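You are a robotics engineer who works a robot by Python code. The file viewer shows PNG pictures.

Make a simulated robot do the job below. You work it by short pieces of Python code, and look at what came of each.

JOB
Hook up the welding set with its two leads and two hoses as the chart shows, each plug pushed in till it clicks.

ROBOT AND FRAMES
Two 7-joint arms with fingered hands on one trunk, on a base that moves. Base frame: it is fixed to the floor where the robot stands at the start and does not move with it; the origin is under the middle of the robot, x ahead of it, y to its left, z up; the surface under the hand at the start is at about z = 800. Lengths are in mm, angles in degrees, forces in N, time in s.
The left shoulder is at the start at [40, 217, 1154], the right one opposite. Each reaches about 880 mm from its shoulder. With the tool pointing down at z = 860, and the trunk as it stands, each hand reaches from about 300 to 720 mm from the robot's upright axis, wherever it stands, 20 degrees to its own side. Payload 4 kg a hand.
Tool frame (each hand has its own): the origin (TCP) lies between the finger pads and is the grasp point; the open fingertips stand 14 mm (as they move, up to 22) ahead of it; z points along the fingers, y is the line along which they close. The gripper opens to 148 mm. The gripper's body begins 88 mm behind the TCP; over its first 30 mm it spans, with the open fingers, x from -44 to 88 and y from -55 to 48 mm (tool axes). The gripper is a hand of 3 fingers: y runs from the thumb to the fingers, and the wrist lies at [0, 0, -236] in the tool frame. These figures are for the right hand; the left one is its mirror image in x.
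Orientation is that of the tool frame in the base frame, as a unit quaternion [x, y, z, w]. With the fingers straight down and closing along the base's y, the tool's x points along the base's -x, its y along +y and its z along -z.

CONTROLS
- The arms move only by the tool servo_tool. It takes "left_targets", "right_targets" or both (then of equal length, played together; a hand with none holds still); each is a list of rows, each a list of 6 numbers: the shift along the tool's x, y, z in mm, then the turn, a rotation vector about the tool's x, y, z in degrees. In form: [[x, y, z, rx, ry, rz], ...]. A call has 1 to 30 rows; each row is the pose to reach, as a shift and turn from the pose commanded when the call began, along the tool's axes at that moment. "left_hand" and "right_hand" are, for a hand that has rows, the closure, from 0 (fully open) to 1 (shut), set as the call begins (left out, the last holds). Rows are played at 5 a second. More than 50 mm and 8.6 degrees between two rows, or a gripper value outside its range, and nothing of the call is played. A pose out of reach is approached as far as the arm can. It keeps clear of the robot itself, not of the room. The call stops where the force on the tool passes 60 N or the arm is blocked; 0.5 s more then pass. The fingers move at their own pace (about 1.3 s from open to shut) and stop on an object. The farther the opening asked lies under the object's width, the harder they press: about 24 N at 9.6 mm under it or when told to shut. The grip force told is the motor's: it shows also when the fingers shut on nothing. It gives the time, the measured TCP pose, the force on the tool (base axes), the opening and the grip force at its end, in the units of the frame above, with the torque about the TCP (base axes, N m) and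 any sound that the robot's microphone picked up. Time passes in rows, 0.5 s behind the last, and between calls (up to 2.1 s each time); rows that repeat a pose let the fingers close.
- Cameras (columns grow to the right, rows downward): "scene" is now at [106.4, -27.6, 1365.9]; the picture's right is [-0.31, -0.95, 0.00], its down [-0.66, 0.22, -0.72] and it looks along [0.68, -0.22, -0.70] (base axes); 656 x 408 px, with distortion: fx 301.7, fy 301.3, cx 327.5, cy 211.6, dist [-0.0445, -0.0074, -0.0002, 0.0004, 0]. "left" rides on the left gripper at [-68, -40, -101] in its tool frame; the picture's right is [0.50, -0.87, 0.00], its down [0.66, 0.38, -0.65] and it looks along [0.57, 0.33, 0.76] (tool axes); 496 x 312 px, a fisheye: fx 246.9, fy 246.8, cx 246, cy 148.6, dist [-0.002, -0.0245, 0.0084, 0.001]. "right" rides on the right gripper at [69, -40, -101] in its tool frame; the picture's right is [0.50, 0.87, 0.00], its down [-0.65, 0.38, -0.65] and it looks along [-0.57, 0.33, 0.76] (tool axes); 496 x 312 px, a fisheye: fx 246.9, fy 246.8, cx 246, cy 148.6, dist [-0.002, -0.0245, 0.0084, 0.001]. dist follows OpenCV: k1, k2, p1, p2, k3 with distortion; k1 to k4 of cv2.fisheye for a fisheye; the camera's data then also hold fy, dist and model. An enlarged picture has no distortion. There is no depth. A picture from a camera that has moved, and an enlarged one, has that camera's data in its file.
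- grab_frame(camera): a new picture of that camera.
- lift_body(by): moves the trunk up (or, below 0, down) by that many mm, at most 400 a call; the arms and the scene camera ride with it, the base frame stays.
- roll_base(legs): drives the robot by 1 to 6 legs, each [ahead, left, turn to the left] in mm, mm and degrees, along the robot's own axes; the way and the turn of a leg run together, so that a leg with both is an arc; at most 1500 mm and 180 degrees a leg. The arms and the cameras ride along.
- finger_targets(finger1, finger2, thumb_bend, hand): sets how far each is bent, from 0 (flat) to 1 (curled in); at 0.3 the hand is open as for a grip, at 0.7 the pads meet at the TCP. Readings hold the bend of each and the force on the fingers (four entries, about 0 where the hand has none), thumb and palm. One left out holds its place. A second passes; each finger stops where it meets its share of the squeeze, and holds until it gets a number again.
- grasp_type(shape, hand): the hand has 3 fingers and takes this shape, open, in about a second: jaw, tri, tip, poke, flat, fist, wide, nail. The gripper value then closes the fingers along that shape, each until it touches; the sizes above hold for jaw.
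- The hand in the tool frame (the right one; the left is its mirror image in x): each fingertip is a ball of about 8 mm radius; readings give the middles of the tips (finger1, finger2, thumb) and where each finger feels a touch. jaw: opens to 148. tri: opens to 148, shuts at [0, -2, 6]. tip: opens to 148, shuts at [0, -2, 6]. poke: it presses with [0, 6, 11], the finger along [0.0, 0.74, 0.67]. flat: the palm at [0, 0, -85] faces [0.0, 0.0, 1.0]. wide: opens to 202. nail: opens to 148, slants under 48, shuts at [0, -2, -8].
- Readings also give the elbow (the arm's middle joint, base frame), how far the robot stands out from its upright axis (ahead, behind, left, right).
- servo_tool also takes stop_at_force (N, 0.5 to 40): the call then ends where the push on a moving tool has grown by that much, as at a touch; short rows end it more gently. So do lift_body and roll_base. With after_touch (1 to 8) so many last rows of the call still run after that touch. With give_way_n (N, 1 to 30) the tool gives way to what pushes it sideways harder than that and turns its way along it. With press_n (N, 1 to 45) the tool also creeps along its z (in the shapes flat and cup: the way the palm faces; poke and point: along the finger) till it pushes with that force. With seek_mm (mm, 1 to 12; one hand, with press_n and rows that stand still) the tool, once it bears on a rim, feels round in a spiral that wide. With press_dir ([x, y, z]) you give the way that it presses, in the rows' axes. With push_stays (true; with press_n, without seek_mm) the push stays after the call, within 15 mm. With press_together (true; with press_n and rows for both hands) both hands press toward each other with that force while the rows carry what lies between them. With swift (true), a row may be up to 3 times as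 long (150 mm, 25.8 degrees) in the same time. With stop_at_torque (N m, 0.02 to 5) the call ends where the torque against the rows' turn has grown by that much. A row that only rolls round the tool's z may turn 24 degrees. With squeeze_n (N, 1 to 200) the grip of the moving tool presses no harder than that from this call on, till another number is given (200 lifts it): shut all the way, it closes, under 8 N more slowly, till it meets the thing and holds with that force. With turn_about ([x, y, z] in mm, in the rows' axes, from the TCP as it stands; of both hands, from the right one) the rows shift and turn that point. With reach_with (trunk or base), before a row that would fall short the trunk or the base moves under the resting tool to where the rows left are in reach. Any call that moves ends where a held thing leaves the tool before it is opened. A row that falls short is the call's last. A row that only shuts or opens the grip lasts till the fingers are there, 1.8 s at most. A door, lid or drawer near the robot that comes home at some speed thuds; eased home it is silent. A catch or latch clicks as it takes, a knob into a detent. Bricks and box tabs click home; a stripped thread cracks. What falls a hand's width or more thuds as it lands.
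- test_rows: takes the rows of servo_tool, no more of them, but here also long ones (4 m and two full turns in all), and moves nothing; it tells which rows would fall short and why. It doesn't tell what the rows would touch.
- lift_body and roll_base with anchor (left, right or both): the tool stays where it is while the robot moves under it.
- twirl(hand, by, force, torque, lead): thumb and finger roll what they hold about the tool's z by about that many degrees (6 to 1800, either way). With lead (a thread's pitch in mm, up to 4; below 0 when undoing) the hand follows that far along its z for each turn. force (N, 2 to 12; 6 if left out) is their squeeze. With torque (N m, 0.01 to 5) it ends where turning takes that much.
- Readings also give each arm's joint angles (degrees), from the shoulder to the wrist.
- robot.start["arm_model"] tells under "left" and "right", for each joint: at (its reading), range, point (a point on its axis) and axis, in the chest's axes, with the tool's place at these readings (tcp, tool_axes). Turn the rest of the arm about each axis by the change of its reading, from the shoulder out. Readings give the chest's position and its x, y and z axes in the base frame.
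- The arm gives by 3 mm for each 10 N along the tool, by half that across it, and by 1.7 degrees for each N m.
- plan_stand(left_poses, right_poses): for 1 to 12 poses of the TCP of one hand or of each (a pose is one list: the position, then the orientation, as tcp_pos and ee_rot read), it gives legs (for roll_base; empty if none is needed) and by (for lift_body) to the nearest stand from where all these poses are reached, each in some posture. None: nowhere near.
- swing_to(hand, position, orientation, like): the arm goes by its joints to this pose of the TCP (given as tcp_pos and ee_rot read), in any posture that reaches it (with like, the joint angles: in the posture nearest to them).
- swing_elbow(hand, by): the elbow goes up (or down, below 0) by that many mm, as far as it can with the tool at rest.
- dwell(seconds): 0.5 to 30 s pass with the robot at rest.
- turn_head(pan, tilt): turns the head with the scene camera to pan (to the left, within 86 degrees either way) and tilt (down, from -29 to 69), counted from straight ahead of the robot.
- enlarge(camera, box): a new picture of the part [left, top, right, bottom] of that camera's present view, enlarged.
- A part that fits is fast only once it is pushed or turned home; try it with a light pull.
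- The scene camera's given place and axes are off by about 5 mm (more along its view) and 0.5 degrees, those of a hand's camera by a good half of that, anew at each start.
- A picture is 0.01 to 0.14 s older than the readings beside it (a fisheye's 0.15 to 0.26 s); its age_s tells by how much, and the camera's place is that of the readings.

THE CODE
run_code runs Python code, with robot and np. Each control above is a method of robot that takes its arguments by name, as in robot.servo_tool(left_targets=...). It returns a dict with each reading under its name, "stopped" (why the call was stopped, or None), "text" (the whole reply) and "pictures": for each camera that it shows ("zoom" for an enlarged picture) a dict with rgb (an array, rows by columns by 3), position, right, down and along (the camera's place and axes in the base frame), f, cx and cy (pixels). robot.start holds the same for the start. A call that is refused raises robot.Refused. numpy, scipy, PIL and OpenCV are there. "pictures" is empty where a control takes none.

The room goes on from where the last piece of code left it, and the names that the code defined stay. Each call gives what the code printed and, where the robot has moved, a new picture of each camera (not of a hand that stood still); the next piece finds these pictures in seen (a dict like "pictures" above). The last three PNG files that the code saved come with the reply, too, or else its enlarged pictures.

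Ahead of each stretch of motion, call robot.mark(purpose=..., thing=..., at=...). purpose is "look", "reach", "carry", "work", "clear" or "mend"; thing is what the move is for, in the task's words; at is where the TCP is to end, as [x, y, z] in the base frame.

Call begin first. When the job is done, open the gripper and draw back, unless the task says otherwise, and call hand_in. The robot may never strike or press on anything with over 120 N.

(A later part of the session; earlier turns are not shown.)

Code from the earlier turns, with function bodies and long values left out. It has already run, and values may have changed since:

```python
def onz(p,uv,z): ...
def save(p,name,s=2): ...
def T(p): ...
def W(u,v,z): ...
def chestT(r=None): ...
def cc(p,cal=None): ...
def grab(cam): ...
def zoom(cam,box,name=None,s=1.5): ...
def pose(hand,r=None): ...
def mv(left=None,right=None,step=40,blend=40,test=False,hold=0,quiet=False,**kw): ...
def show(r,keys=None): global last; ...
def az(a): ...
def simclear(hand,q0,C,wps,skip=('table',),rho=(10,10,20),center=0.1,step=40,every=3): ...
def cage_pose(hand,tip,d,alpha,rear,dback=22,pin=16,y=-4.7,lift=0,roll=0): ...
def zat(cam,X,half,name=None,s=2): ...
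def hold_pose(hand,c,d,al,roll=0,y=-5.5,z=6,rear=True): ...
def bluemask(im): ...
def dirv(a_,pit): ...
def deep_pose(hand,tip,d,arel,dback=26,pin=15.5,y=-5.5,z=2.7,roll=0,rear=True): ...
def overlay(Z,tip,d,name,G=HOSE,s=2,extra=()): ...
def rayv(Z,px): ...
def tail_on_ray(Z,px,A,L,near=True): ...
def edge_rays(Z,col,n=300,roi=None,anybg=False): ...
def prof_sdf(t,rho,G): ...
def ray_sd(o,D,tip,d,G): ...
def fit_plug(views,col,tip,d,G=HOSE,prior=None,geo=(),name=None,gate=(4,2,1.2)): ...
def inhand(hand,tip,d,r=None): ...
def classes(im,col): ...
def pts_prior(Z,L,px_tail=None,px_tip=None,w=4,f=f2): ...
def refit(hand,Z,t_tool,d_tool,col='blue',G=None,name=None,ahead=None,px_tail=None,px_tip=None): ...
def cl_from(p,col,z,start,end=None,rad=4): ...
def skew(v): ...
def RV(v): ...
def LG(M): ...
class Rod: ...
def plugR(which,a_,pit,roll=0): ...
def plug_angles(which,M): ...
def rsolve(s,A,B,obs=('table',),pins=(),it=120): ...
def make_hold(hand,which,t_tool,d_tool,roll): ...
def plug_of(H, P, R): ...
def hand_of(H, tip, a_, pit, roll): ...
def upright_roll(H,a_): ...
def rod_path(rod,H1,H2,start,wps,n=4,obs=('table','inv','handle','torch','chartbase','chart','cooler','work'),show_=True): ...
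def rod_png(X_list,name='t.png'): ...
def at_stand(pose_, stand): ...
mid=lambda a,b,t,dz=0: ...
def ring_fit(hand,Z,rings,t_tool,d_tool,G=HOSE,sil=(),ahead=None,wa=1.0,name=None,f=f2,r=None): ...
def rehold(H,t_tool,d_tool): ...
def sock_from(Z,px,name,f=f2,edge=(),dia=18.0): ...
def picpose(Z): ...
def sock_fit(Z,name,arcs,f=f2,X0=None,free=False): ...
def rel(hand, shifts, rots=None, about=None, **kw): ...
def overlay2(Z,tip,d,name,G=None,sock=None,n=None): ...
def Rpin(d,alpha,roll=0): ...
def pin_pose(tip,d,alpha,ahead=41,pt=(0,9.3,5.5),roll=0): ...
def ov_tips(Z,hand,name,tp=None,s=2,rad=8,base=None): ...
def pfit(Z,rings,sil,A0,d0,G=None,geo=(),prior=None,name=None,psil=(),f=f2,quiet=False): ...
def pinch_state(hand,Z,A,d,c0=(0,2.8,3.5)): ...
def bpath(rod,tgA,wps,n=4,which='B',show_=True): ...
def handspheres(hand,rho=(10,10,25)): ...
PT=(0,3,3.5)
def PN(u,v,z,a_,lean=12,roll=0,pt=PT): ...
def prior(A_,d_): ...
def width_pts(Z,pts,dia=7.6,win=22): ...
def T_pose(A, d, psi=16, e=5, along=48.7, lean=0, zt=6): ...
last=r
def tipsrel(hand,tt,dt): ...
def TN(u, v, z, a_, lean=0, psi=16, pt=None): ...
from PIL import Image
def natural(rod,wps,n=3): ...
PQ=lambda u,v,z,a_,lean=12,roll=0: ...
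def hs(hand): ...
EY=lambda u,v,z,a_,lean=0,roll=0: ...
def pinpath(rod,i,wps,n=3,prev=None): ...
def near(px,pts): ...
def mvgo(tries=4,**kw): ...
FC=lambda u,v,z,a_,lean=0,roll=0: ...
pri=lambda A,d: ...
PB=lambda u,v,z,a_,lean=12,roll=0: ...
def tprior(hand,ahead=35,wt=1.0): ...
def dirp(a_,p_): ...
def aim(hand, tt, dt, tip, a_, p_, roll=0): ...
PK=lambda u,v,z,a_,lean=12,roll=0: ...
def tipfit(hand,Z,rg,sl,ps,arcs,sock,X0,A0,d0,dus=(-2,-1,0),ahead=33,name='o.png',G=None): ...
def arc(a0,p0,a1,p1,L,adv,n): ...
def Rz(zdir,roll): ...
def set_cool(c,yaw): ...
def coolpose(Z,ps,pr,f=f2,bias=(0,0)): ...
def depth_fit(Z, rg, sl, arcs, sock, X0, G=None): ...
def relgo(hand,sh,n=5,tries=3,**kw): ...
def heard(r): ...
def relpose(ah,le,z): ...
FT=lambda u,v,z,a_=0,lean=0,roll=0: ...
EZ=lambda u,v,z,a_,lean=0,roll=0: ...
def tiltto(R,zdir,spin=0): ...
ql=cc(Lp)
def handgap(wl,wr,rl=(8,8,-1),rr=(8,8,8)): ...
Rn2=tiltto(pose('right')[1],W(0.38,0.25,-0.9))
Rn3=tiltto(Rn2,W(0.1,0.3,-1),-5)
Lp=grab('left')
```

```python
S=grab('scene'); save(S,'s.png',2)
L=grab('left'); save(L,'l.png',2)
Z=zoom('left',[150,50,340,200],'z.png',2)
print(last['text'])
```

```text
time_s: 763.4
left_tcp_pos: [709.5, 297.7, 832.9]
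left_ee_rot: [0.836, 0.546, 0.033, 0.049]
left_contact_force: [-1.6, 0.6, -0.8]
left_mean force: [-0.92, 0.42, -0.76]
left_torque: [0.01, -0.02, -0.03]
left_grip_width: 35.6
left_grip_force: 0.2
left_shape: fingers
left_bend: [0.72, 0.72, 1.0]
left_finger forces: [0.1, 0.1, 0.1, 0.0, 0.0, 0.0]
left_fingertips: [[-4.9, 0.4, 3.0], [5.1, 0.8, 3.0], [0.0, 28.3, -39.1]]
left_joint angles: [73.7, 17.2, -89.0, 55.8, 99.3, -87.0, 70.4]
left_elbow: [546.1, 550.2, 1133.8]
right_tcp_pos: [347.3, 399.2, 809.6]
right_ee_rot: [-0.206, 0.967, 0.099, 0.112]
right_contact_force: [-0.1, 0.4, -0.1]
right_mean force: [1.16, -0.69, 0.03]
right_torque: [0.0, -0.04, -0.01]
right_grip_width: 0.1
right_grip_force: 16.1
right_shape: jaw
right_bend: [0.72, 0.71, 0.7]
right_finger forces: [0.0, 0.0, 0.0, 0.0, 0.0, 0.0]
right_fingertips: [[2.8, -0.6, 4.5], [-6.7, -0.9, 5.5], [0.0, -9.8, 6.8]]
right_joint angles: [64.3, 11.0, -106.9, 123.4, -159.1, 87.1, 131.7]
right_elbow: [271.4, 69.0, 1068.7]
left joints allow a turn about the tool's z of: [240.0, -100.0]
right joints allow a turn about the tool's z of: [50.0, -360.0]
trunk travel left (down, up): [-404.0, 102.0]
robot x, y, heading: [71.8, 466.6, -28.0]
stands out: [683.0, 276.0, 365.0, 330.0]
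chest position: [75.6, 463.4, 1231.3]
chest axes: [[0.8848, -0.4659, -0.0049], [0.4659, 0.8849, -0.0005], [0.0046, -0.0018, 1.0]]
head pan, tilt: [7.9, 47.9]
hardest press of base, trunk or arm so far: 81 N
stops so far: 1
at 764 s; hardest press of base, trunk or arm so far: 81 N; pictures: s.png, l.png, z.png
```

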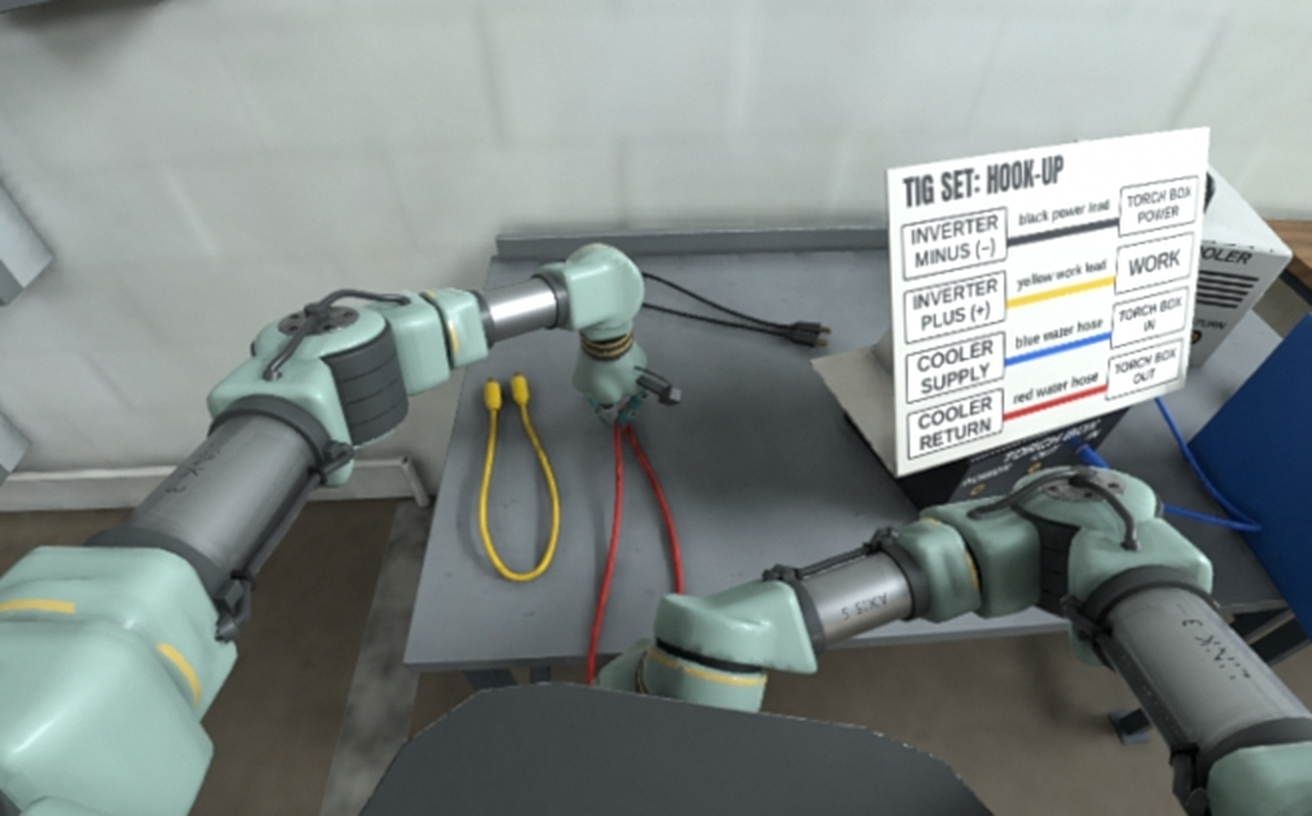

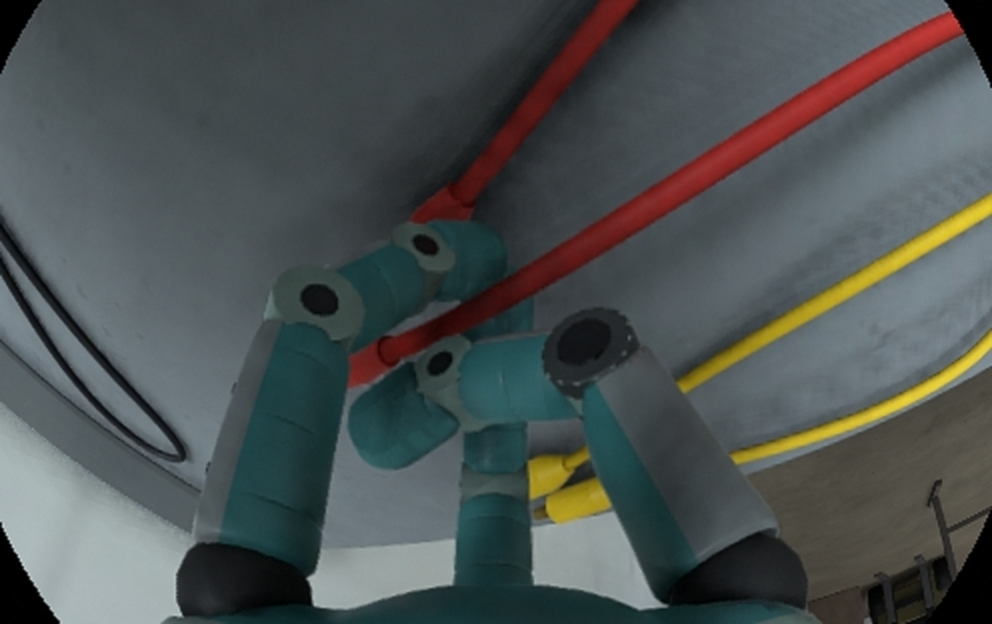

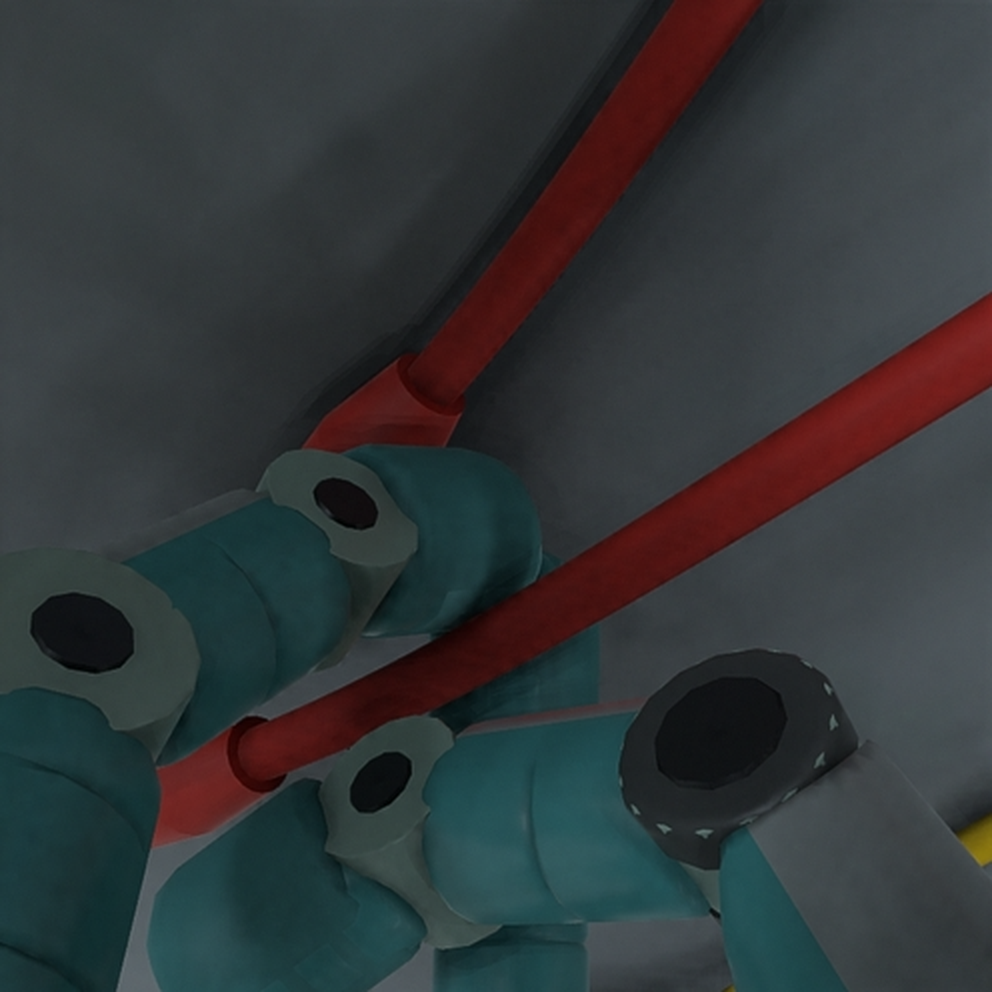

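```python
print(PT,EZ,FT)
P,R=pose('left')
print(T(R.apply([0,1,0])),T(R.apply([0,0,1])))
tgt=PN(587+44,497-4,845,-6,14,pt=np.zeros(3))
print(T(tgt[0]), np.degrees((R.inv()*tgt[1]).as_rotvec()))
r=mv(left=[tgt],test=True)
```

```text
(0, 3, 3.5) <function <lambda> at 0x7eff85240b80> <function <lambda> at 0x7eff856b1c60>
[ 1.  -0.1  0.1] [ 0.1 -0.  -1. ]
[631. 493. 845.] [-7.2 -0.1 -0.2]
2 rows; every row is in reach
left fingertips at the last pose, as now bent (base frame): [[749.0, 275.0, 843.0], [753.0, 284.0, 843.0], [766.0, 273.0, 891.0]]
at 764 s; hardest press of base, trunk or arm so far: 81 N; pictures: scene
```

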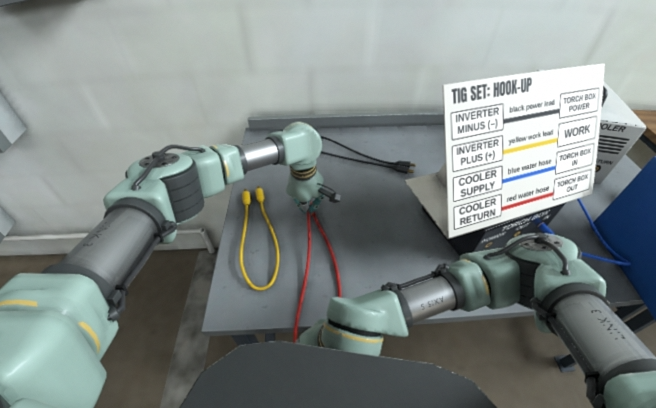

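```python
robot.mark(purpose='reach',thing='red hose plug',at=[float(x) for x in tgt[0]])
r=mvgo(left=[tgt],step=12,hold=1,stop_at_force=7)
hs('left')
Z=zoom('left',[150,50,340,200],'z.png',2)
```

```text
left at [630.4 492.4 845.1] err [-0.6 -0.6  0.1] deg 0.2 elbow [ 356.2  674.6 1137.7] q [74.4, 14.7, -87.7, 49.5, 92.9, -80.8, 65.5]
t 766.2 stopped: None | base [-72. 467.] -10.5 | L [630.4 492.4 845.1] F [-0.4  0.6 -0.6] | R [211.  485.2 809.7] F [-0.3  0.3 -0.4]
   left bend [0.72, 0.72, 1.0] ff [0.0, 0.0, 0.0, 0.0, 0.0] tips [[-4.9, 0.4, 3.0], [5.1, 2.2, 3.1], [0.0, 28.3, -39.1]] touch None force [-0.4  0.6 -0.6] tq [-41.2  -2.5 -10. ]
at 766 s; hardest press of base, trunk or arm so far: 81 N; pictures: scene, left, z.png
```

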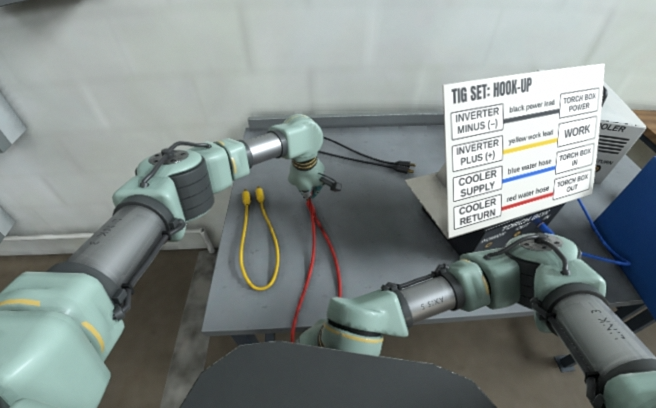

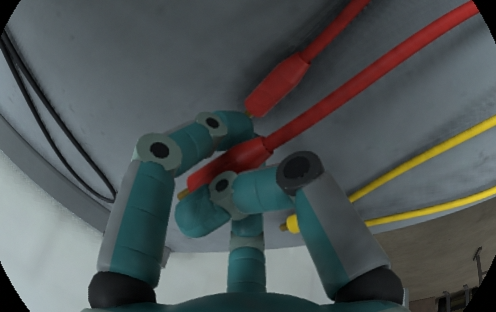

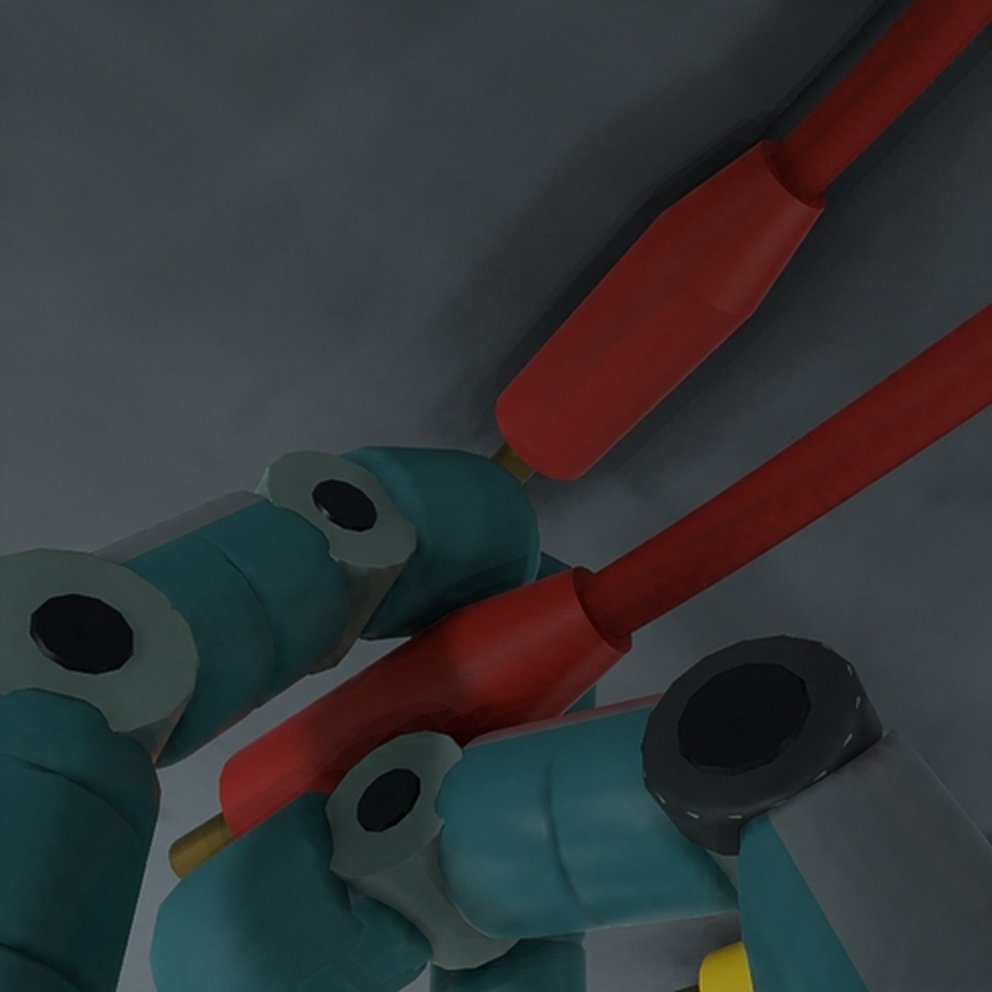

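```python
P,R=pose('left')
A0=P+R.apply([0,50,-14]); d0=R.apply([0,1,0])
A,d,g=pfit(Z,{'tail':[(578,590),(590,620),(608,640),(626,650),(582,570)],'face':[(230,757),(221,778),(221,800),(229,826)],'tip':[(171,848),(172,864)]},[(260,737),(320,698),(380,660)],A0,d0,psil=[(190,831),(210,819),(200,866),(222,852)],name='fit.png')
print('tool tip',R.inv().apply(A-P),'dir',R.inv().apply(d))
for s_ in (15,30,48,62): print(s_,R.inv().apply(A-d*s_-P))
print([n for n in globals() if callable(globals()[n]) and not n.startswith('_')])
```

```text
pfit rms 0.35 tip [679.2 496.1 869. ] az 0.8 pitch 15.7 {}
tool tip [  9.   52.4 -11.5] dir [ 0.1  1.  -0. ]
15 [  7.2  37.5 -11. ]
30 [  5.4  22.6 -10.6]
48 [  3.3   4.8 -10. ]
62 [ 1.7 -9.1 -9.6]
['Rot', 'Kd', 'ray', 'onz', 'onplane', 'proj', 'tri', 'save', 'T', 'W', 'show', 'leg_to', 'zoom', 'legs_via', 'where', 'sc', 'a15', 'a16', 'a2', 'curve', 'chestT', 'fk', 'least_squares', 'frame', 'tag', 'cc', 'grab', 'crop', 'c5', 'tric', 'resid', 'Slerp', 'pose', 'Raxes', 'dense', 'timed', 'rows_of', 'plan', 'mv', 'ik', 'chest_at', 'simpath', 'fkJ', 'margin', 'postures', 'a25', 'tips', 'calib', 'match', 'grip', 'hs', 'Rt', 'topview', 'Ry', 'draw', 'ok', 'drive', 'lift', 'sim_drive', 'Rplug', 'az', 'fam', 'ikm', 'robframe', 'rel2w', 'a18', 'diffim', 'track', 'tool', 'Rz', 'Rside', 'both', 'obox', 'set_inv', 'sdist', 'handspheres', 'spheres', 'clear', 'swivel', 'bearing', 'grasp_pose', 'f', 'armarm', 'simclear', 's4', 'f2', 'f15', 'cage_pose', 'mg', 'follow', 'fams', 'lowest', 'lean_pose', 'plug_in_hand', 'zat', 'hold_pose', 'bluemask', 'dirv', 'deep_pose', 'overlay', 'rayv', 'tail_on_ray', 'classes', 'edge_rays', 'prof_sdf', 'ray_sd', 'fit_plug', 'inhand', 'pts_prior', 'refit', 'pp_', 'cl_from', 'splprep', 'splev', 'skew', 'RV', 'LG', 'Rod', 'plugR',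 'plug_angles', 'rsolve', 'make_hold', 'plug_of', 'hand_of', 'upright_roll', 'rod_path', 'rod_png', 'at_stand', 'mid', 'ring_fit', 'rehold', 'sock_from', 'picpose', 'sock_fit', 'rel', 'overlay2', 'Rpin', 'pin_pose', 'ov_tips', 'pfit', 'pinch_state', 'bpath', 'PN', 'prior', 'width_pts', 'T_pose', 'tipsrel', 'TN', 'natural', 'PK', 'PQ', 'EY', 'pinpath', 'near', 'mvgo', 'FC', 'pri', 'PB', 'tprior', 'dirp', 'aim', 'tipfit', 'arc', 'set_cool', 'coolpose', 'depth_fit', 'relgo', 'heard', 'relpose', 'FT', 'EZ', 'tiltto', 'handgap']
at 766 s; hardest press of base, trunk or arm so far: 81 N; pictures: fit.png
```

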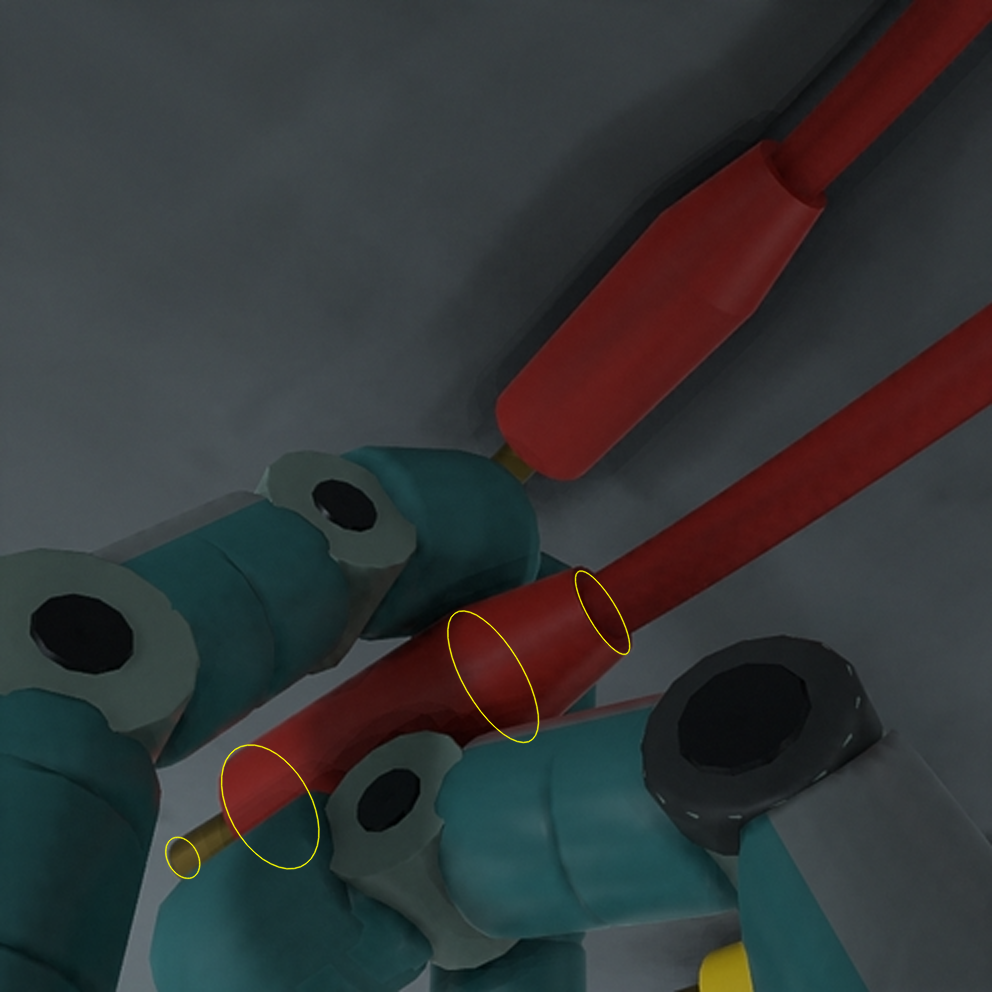

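```python
robot.mark(purpose='reach',thing='red hose plug',at=[float(x) for x in pose('left')[0]])
last=robot.finger_targets(thumb_bend=0.9,hand='left'); show(last); hs('left')
Z=zoom('left',[150,50,340,200],'z.png',2)
```

```text
t 767.3 stopped: None | base [-72. 467.] -10.5 | L [630.2 492.5 845. ] F [-1.3  0.4 -0.1] | R [211.1 485.1 809.7] F [0.2 0.4 0.6]
   left bend [0.71, 0.71, 0.88] ff [12.7, 12.7, 0.0, 0.0, 20.5] tips [[-4.9, 5.5, 4.1], [5.1, 4.7, 4.4], [0.3, 19.2, -27.8]] touch [[-4.2, 5.2, -2.1], [4.9, 6.4, -3.1], [0.4, -0.2, -14.8]] force [-1.3  0.4 -0.1] tq [-15.6  16.1  10. ]
at 768 s; hardest press of base, trunk or arm so far: 81 N; pictures: scene, left, z.png
```

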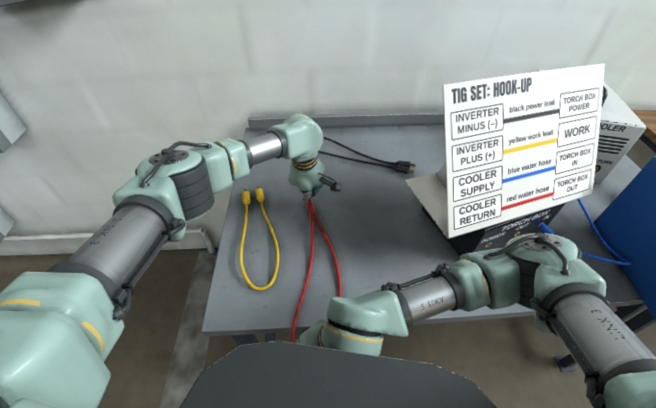

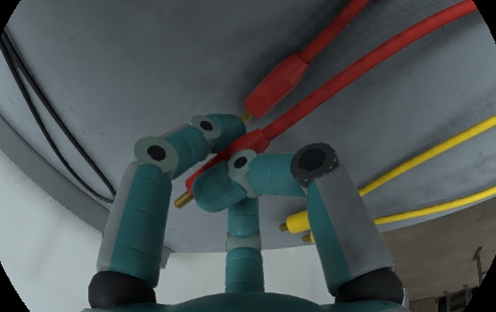

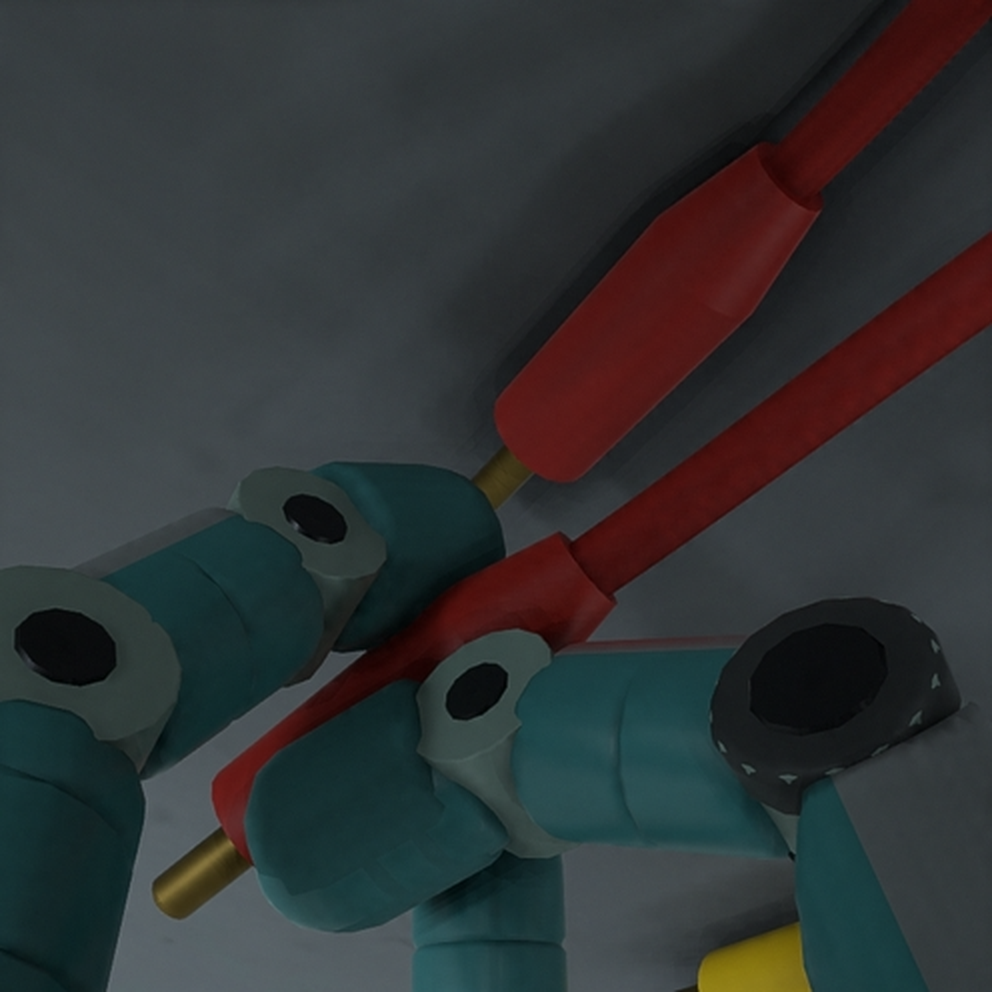

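```python
P,R=pose('left')
A0=P+R.apply([0,50,-20]); d0=R.apply([0,1,-.25])
A,d,g=pfit(Z,{'tail':[(563,533),(571,560),(590,585),(613,600)],'face':[(222,770),(212,792),(215,818),(230,843)],'tip':[(155,882),(156,900),(172,918)]},[(260,733),(310,692),(360,656)],A0,d0,psil=[(175,862),(210,835),(200,905),(240,872)],name='fit.png')
print('tool tip',R.inv().apply(A-P),'dir',R.inv().apply(d).round(3).tolist())
for s_ in (15,30,48,62): print(s_,R.inv().apply(A-d*s_-P))
```

```text
pfit rms 0.19 tip [675.5 494.8 876.2] az 2.1 pitch 27.6 {}
tool tip [  7.2  51.  -19.5] dir [0.128, 0.963, -0.238]
15 [  5.3  36.6 -16. ]
30 [  3.4  22.1 -12.4]
48 [ 1.1  4.8 -8.1]
62 [-0.7 -8.7 -4.8]
at 768 s; hardest press of base, trunk or arm so far: 81 N; pictures: fit.png
```

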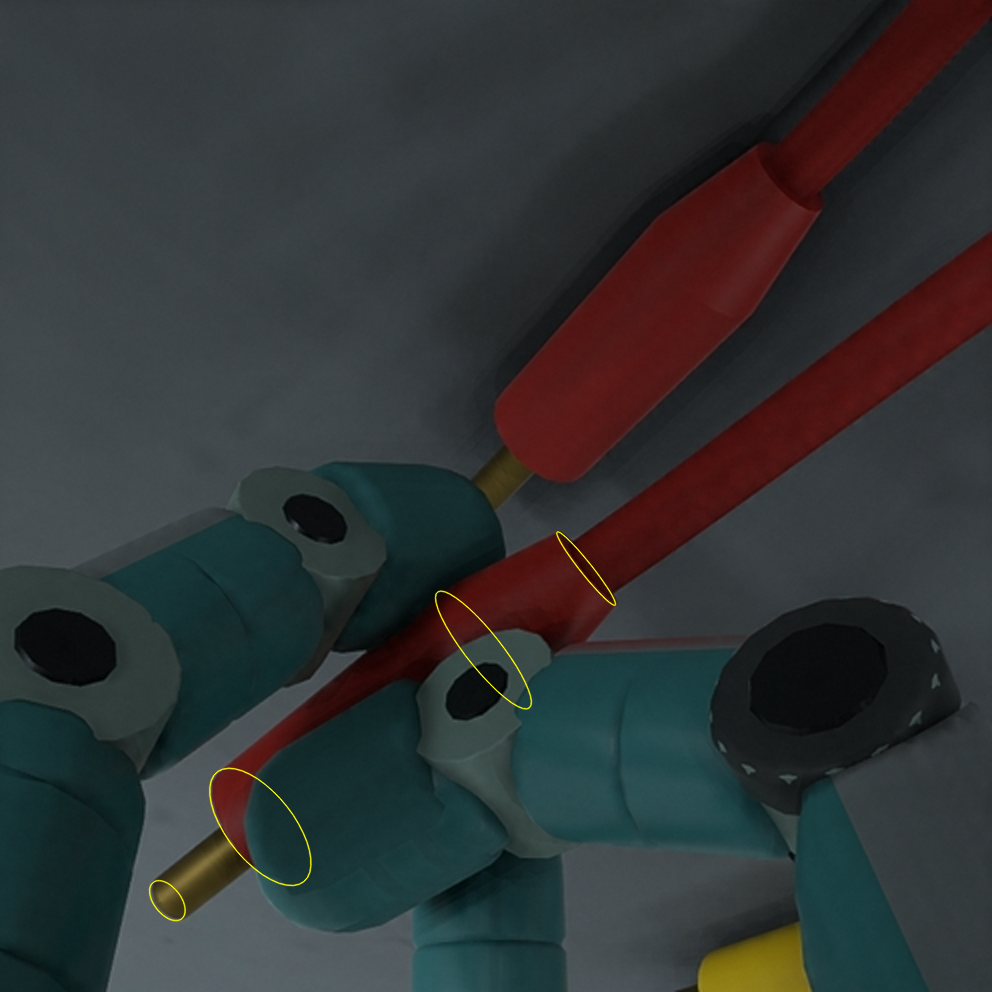

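```python
last=robot.finger_targets(thumb_bend=0.86,finger1=0.705,finger2=0.705,hand='left'); show(last); hs('left')
Z=zoom('left',[150,50,340,200],'z.png',2)
```

```text
t 768.9 stopped: None | base [-72. 467.] -10.5 | L [630.3 492.4 845. ] F [-0.2  0.6  0.3] | R [211.1 485.2 809.7] F [ 0.2  0.3 -0.3]
   left bend [0.68, 0.67, 0.9] ff [4.0, 3.5, 0.0, 0.0, 1.7] tips [[-7.4, 11.1, 6.4], [11.2, 5.3, 8.7], [0.2, 17.5, -19.6]] touch [[-2.1, 9.3, 1.8], [8.9, 7.8, 1.1], [1.5, -1.8, -11.0]] force [-0.2  0.6  0.3] tq [ 0.5 31.6 20. ]
at 769 s; hardest press of base, trunk or arm so far: 81 N; pictures: scene, left, z.png
```

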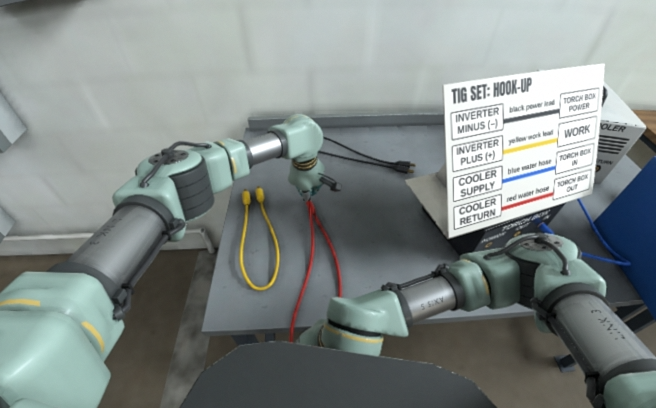

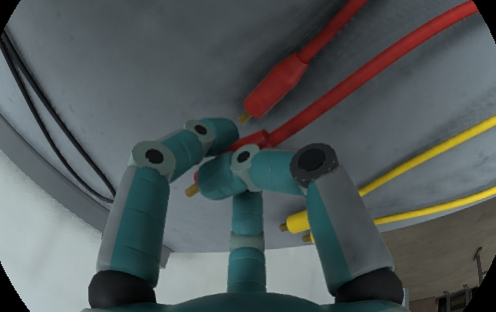

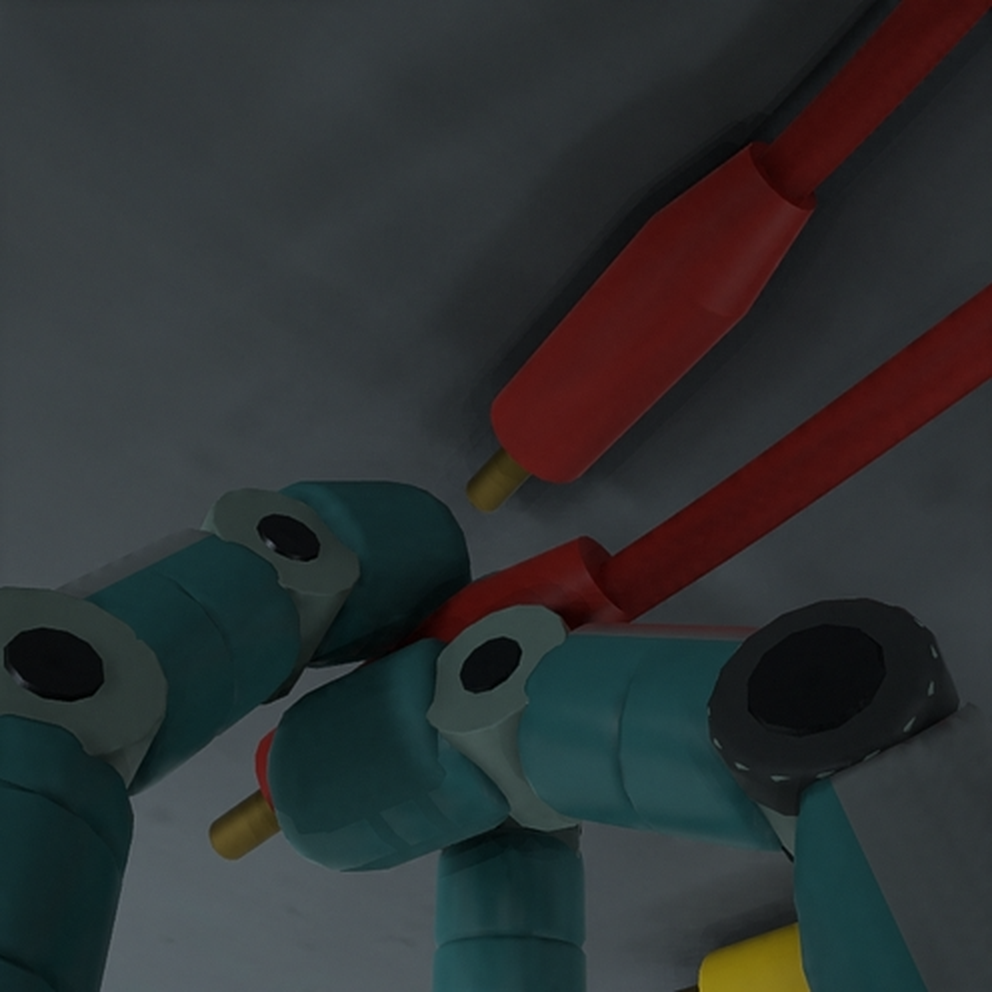

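```python
P,R=pose('left')
A0=P+R.apply([7,50,0]); d0=R.apply([0.1,1,.1])
A,d,g=pfit(Z,{'tail':[(582,538),(580,556),(594,590),(612,610),(627,619)],'face':[(266,737),(256,757),(258,782)],'tip':[(211,828),(212,845),(226,858)]},[],A0,d0,psil=[(228,811),(250,797),(250,850),(270,836)],prior=lambda A,d:[(R.inv().apply(A-d*42-P)[0]-3.4)*0.5],name='fit.png')
print('tool tip',R.inv().apply(A-P),'dir',R.inv().apply(d).round(3).tolist())
for s_ in (15,30,48,62): print(s_,R.inv().apply(A-d*s_-P))
```

```text
pfit rms 0.18 tip [677.6 499.9 864.4] az 6.2 pitch 13.5 {}
tool tip [12.6 49.5 -7.7] dir [0.209, 0.978, 0.003]
15 [ 9.4 34.8 -7.8]
30 [ 6.3 20.2 -7.8]
48 [ 2.5  2.6 -7.9]
62 [ -0.4 -11.1  -7.9]
at 769 s; hardest press of base, trunk or arm so far: 81 N; pictures: fit.png
```

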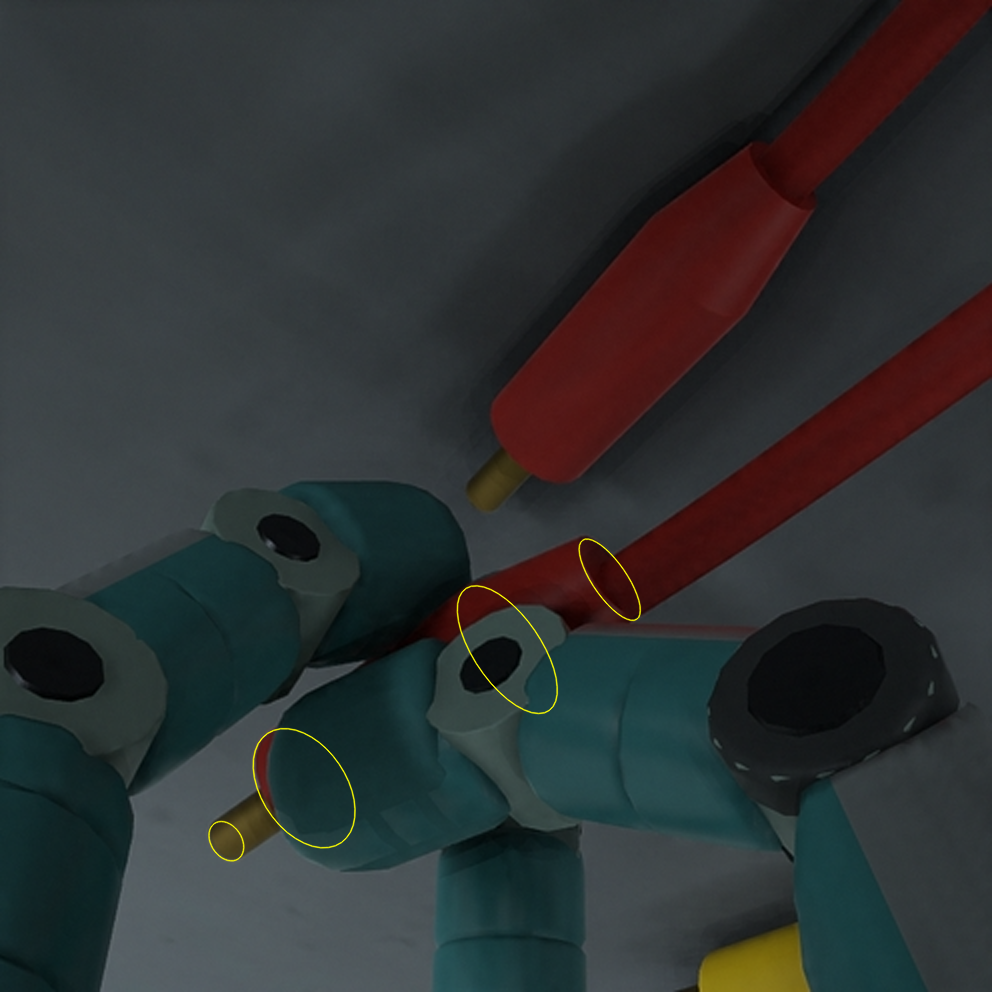

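```python
last=robot.finger_targets(thumb_bend=0.83,finger1=0.73,finger2=0.73,hand='left'); show(last); hs('left')
Z=zoom('left',[150,50,340,200],'z.png',2)
```

```text
t 770.5 stopped: None | base [-72. 467.] -10.5 | L [630.3 492.4 845. ] F [ 0.3 -0.   0.4] | R [211.  485.2 809.7] F [ 0.6  1.  -0.2]
   left bend [0.7, 0.64, 0.82] ff [4.2, 6.7, 0.0, 0.1, 5.2] tips [[-7.0, 3.9, 5.3], [14.7, 5.4, 8.3], [0.8, 12.1, -16.0]] touch [[-1.4, 3.7, 2.1], [11.8, 7.5, 3.0], [3.8, 7.9, -8.6]] force [ 0.3 -0.   0.4] tq [-32.1 -31.1   0. ]
at 772 s; hardest press of base, trunk or arm so far: 81 N; pictures: scene, left, z.png
```

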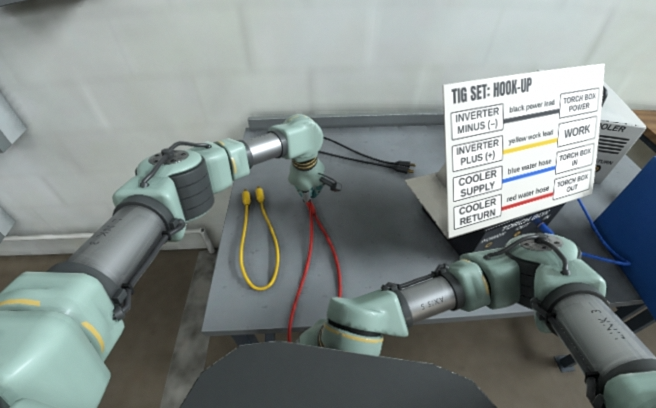

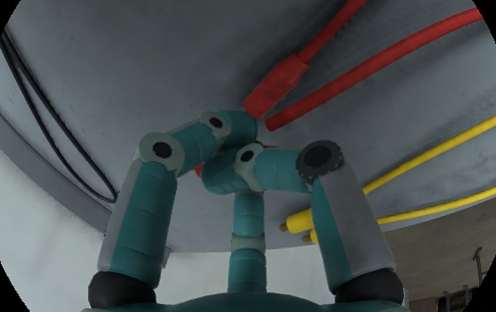

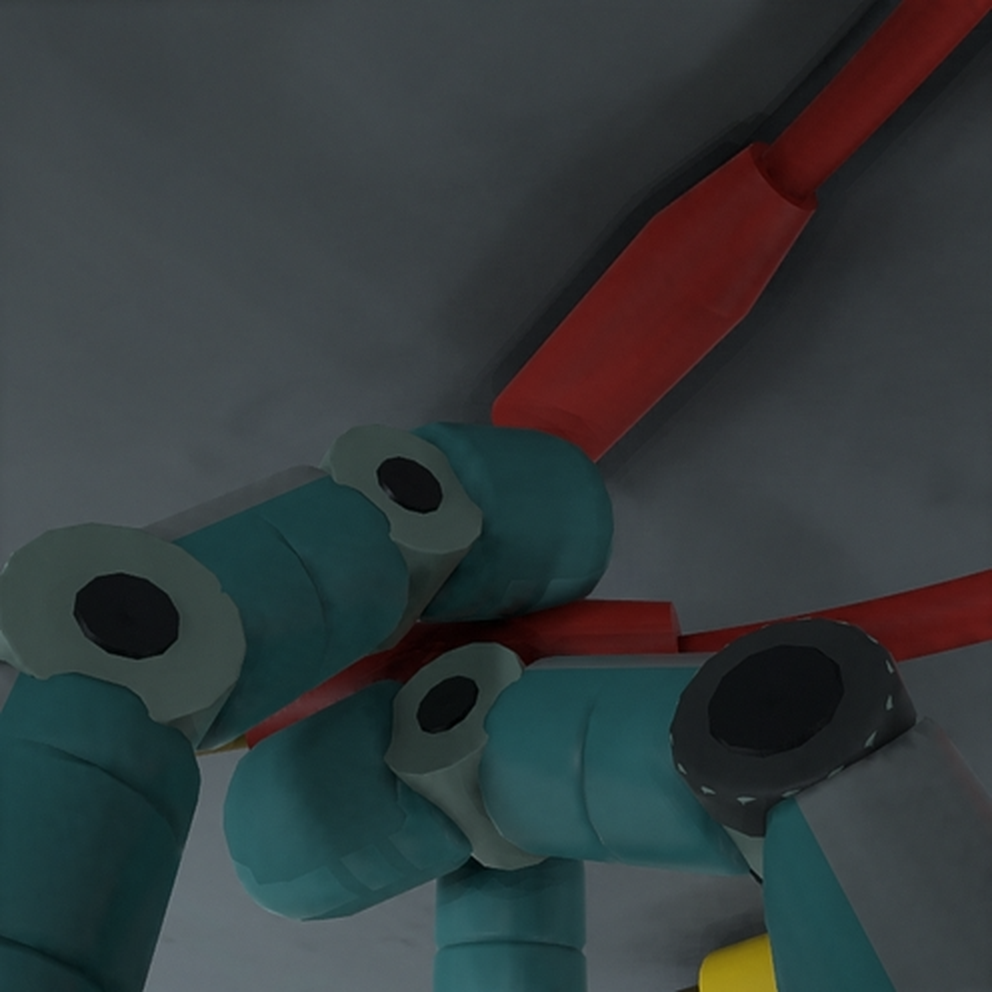

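```python
Z=zoom('left',[150,50,340,200],'z.png',2)
r=robot.test_rows(left_targets=[[0,0,0,0,0,0]]); print(r['text'])
```

```text
every row is in reach
left fingertips at the last pose, as now bent (base frame): [[764.0, 272.0, 846.0], [758.0, 286.0, 840.0], [755.0, 278.0, 852.0]]
at 773 s; hardest press of base, trunk or arm so far: 81 N; pictures: scene, left, z.png
```

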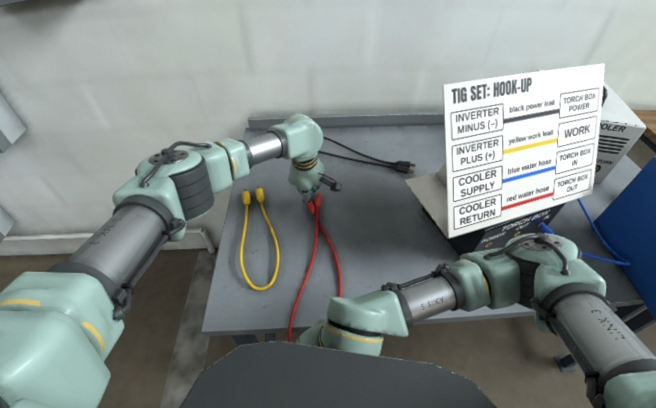

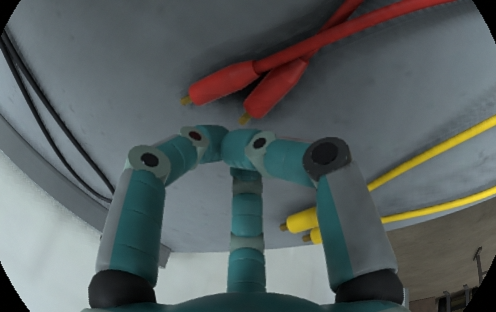

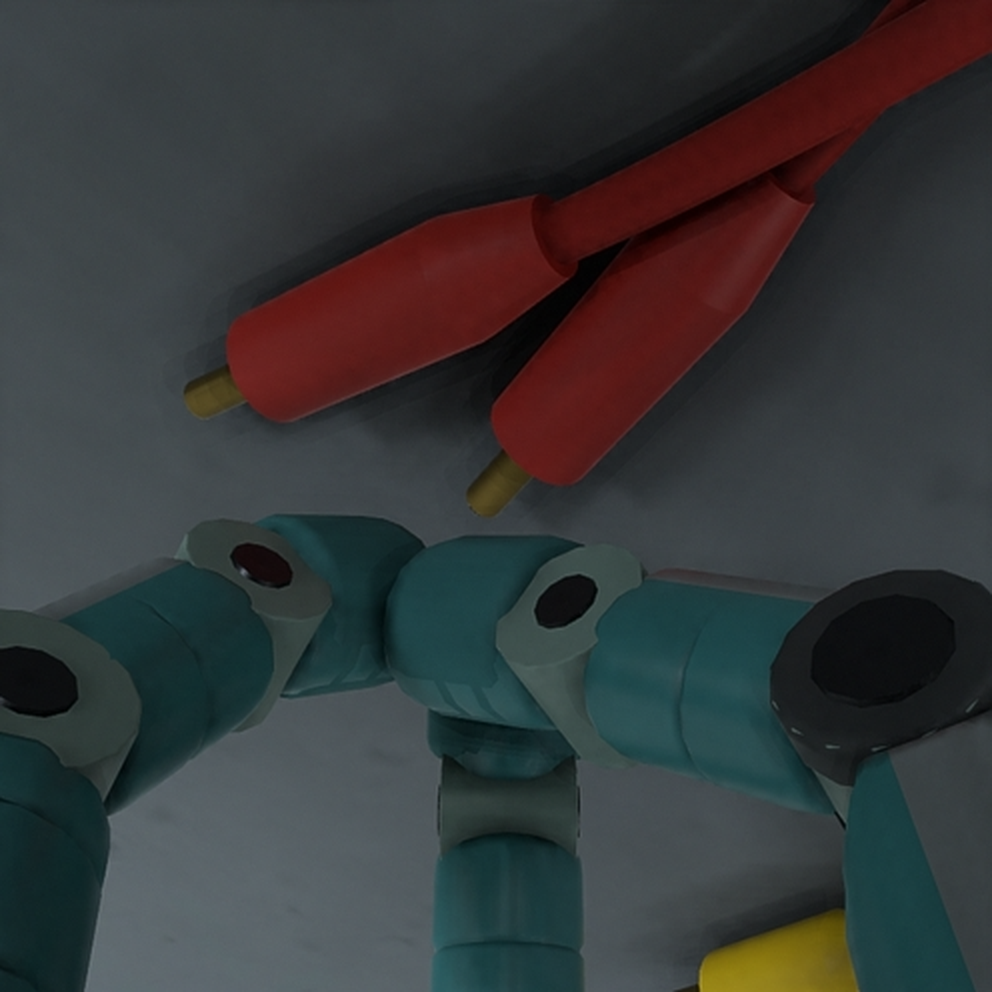

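```python
P,R=pose('left')
for t in [[764.0, 272.0, 846.0], [758.0, 286.0, 840.0], [755.0, 278.0, 852.0]]: print(R.inv().apply(np.array(t)-P))
zp=lambda A,d:[(A-d*30)[2]-809.5]
A1,d1,_=pfit(Z,{'tail':[(538,196),(532,215),(540,248),(556,270),(570,277)],'face':[(236,322),(227,345),(234,385),(256,413),(282,421)],'tip':[(187,388),(186,402),(198,416)]},[(280,293),(350,259),(400,234),(330,401),(400,372),(450,352)],W(650,440,808),az(-20),psil=[(205,376),(222,367),(220,412),(238,404)],name='f1.png')
A2,d2,_=pfit(Z,{'tail':[(775,182),(790,196),(810,205)],'face':[(495,405),(492,425),(512,460),(540,481),(565,485)],'tip':[(468,497),(474,512),(490,517)]},[(530,362),(580,300),(600,458),(660,400),(720,340)],W(640,495,808),az(15),psil=[(480,474),(495,458),(510,499),(522,485)],name='f2.png')
for A,d in ((A1,d1),(A2,d2)): print(T(A),T(A-d*30),T(A-d*62.7))
```

```text
[-1.5 16.5  3.1]
[8.9 4.3 6.2]
[ 0.4  7.7 -5.3]
pfit rms 0.22 tip [681.7 467.7 807.5] az -5.2 pitch -1.6 {}
pfit rms 0.14 tip [652.8 501.5 810.6] az 18.9 pitch 3.1 {}
[681.7 467.7 807.5] [651.9 470.4 808.3] [619.3 473.3 809.2]
[652.8 501.5 810.6] [624.5 491.8 808.9] [593.6 481.3 807.2]
at 773 s; hardest press of base, trunk or arm so far: 81 N; pictures: f1.png, f2.png
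```

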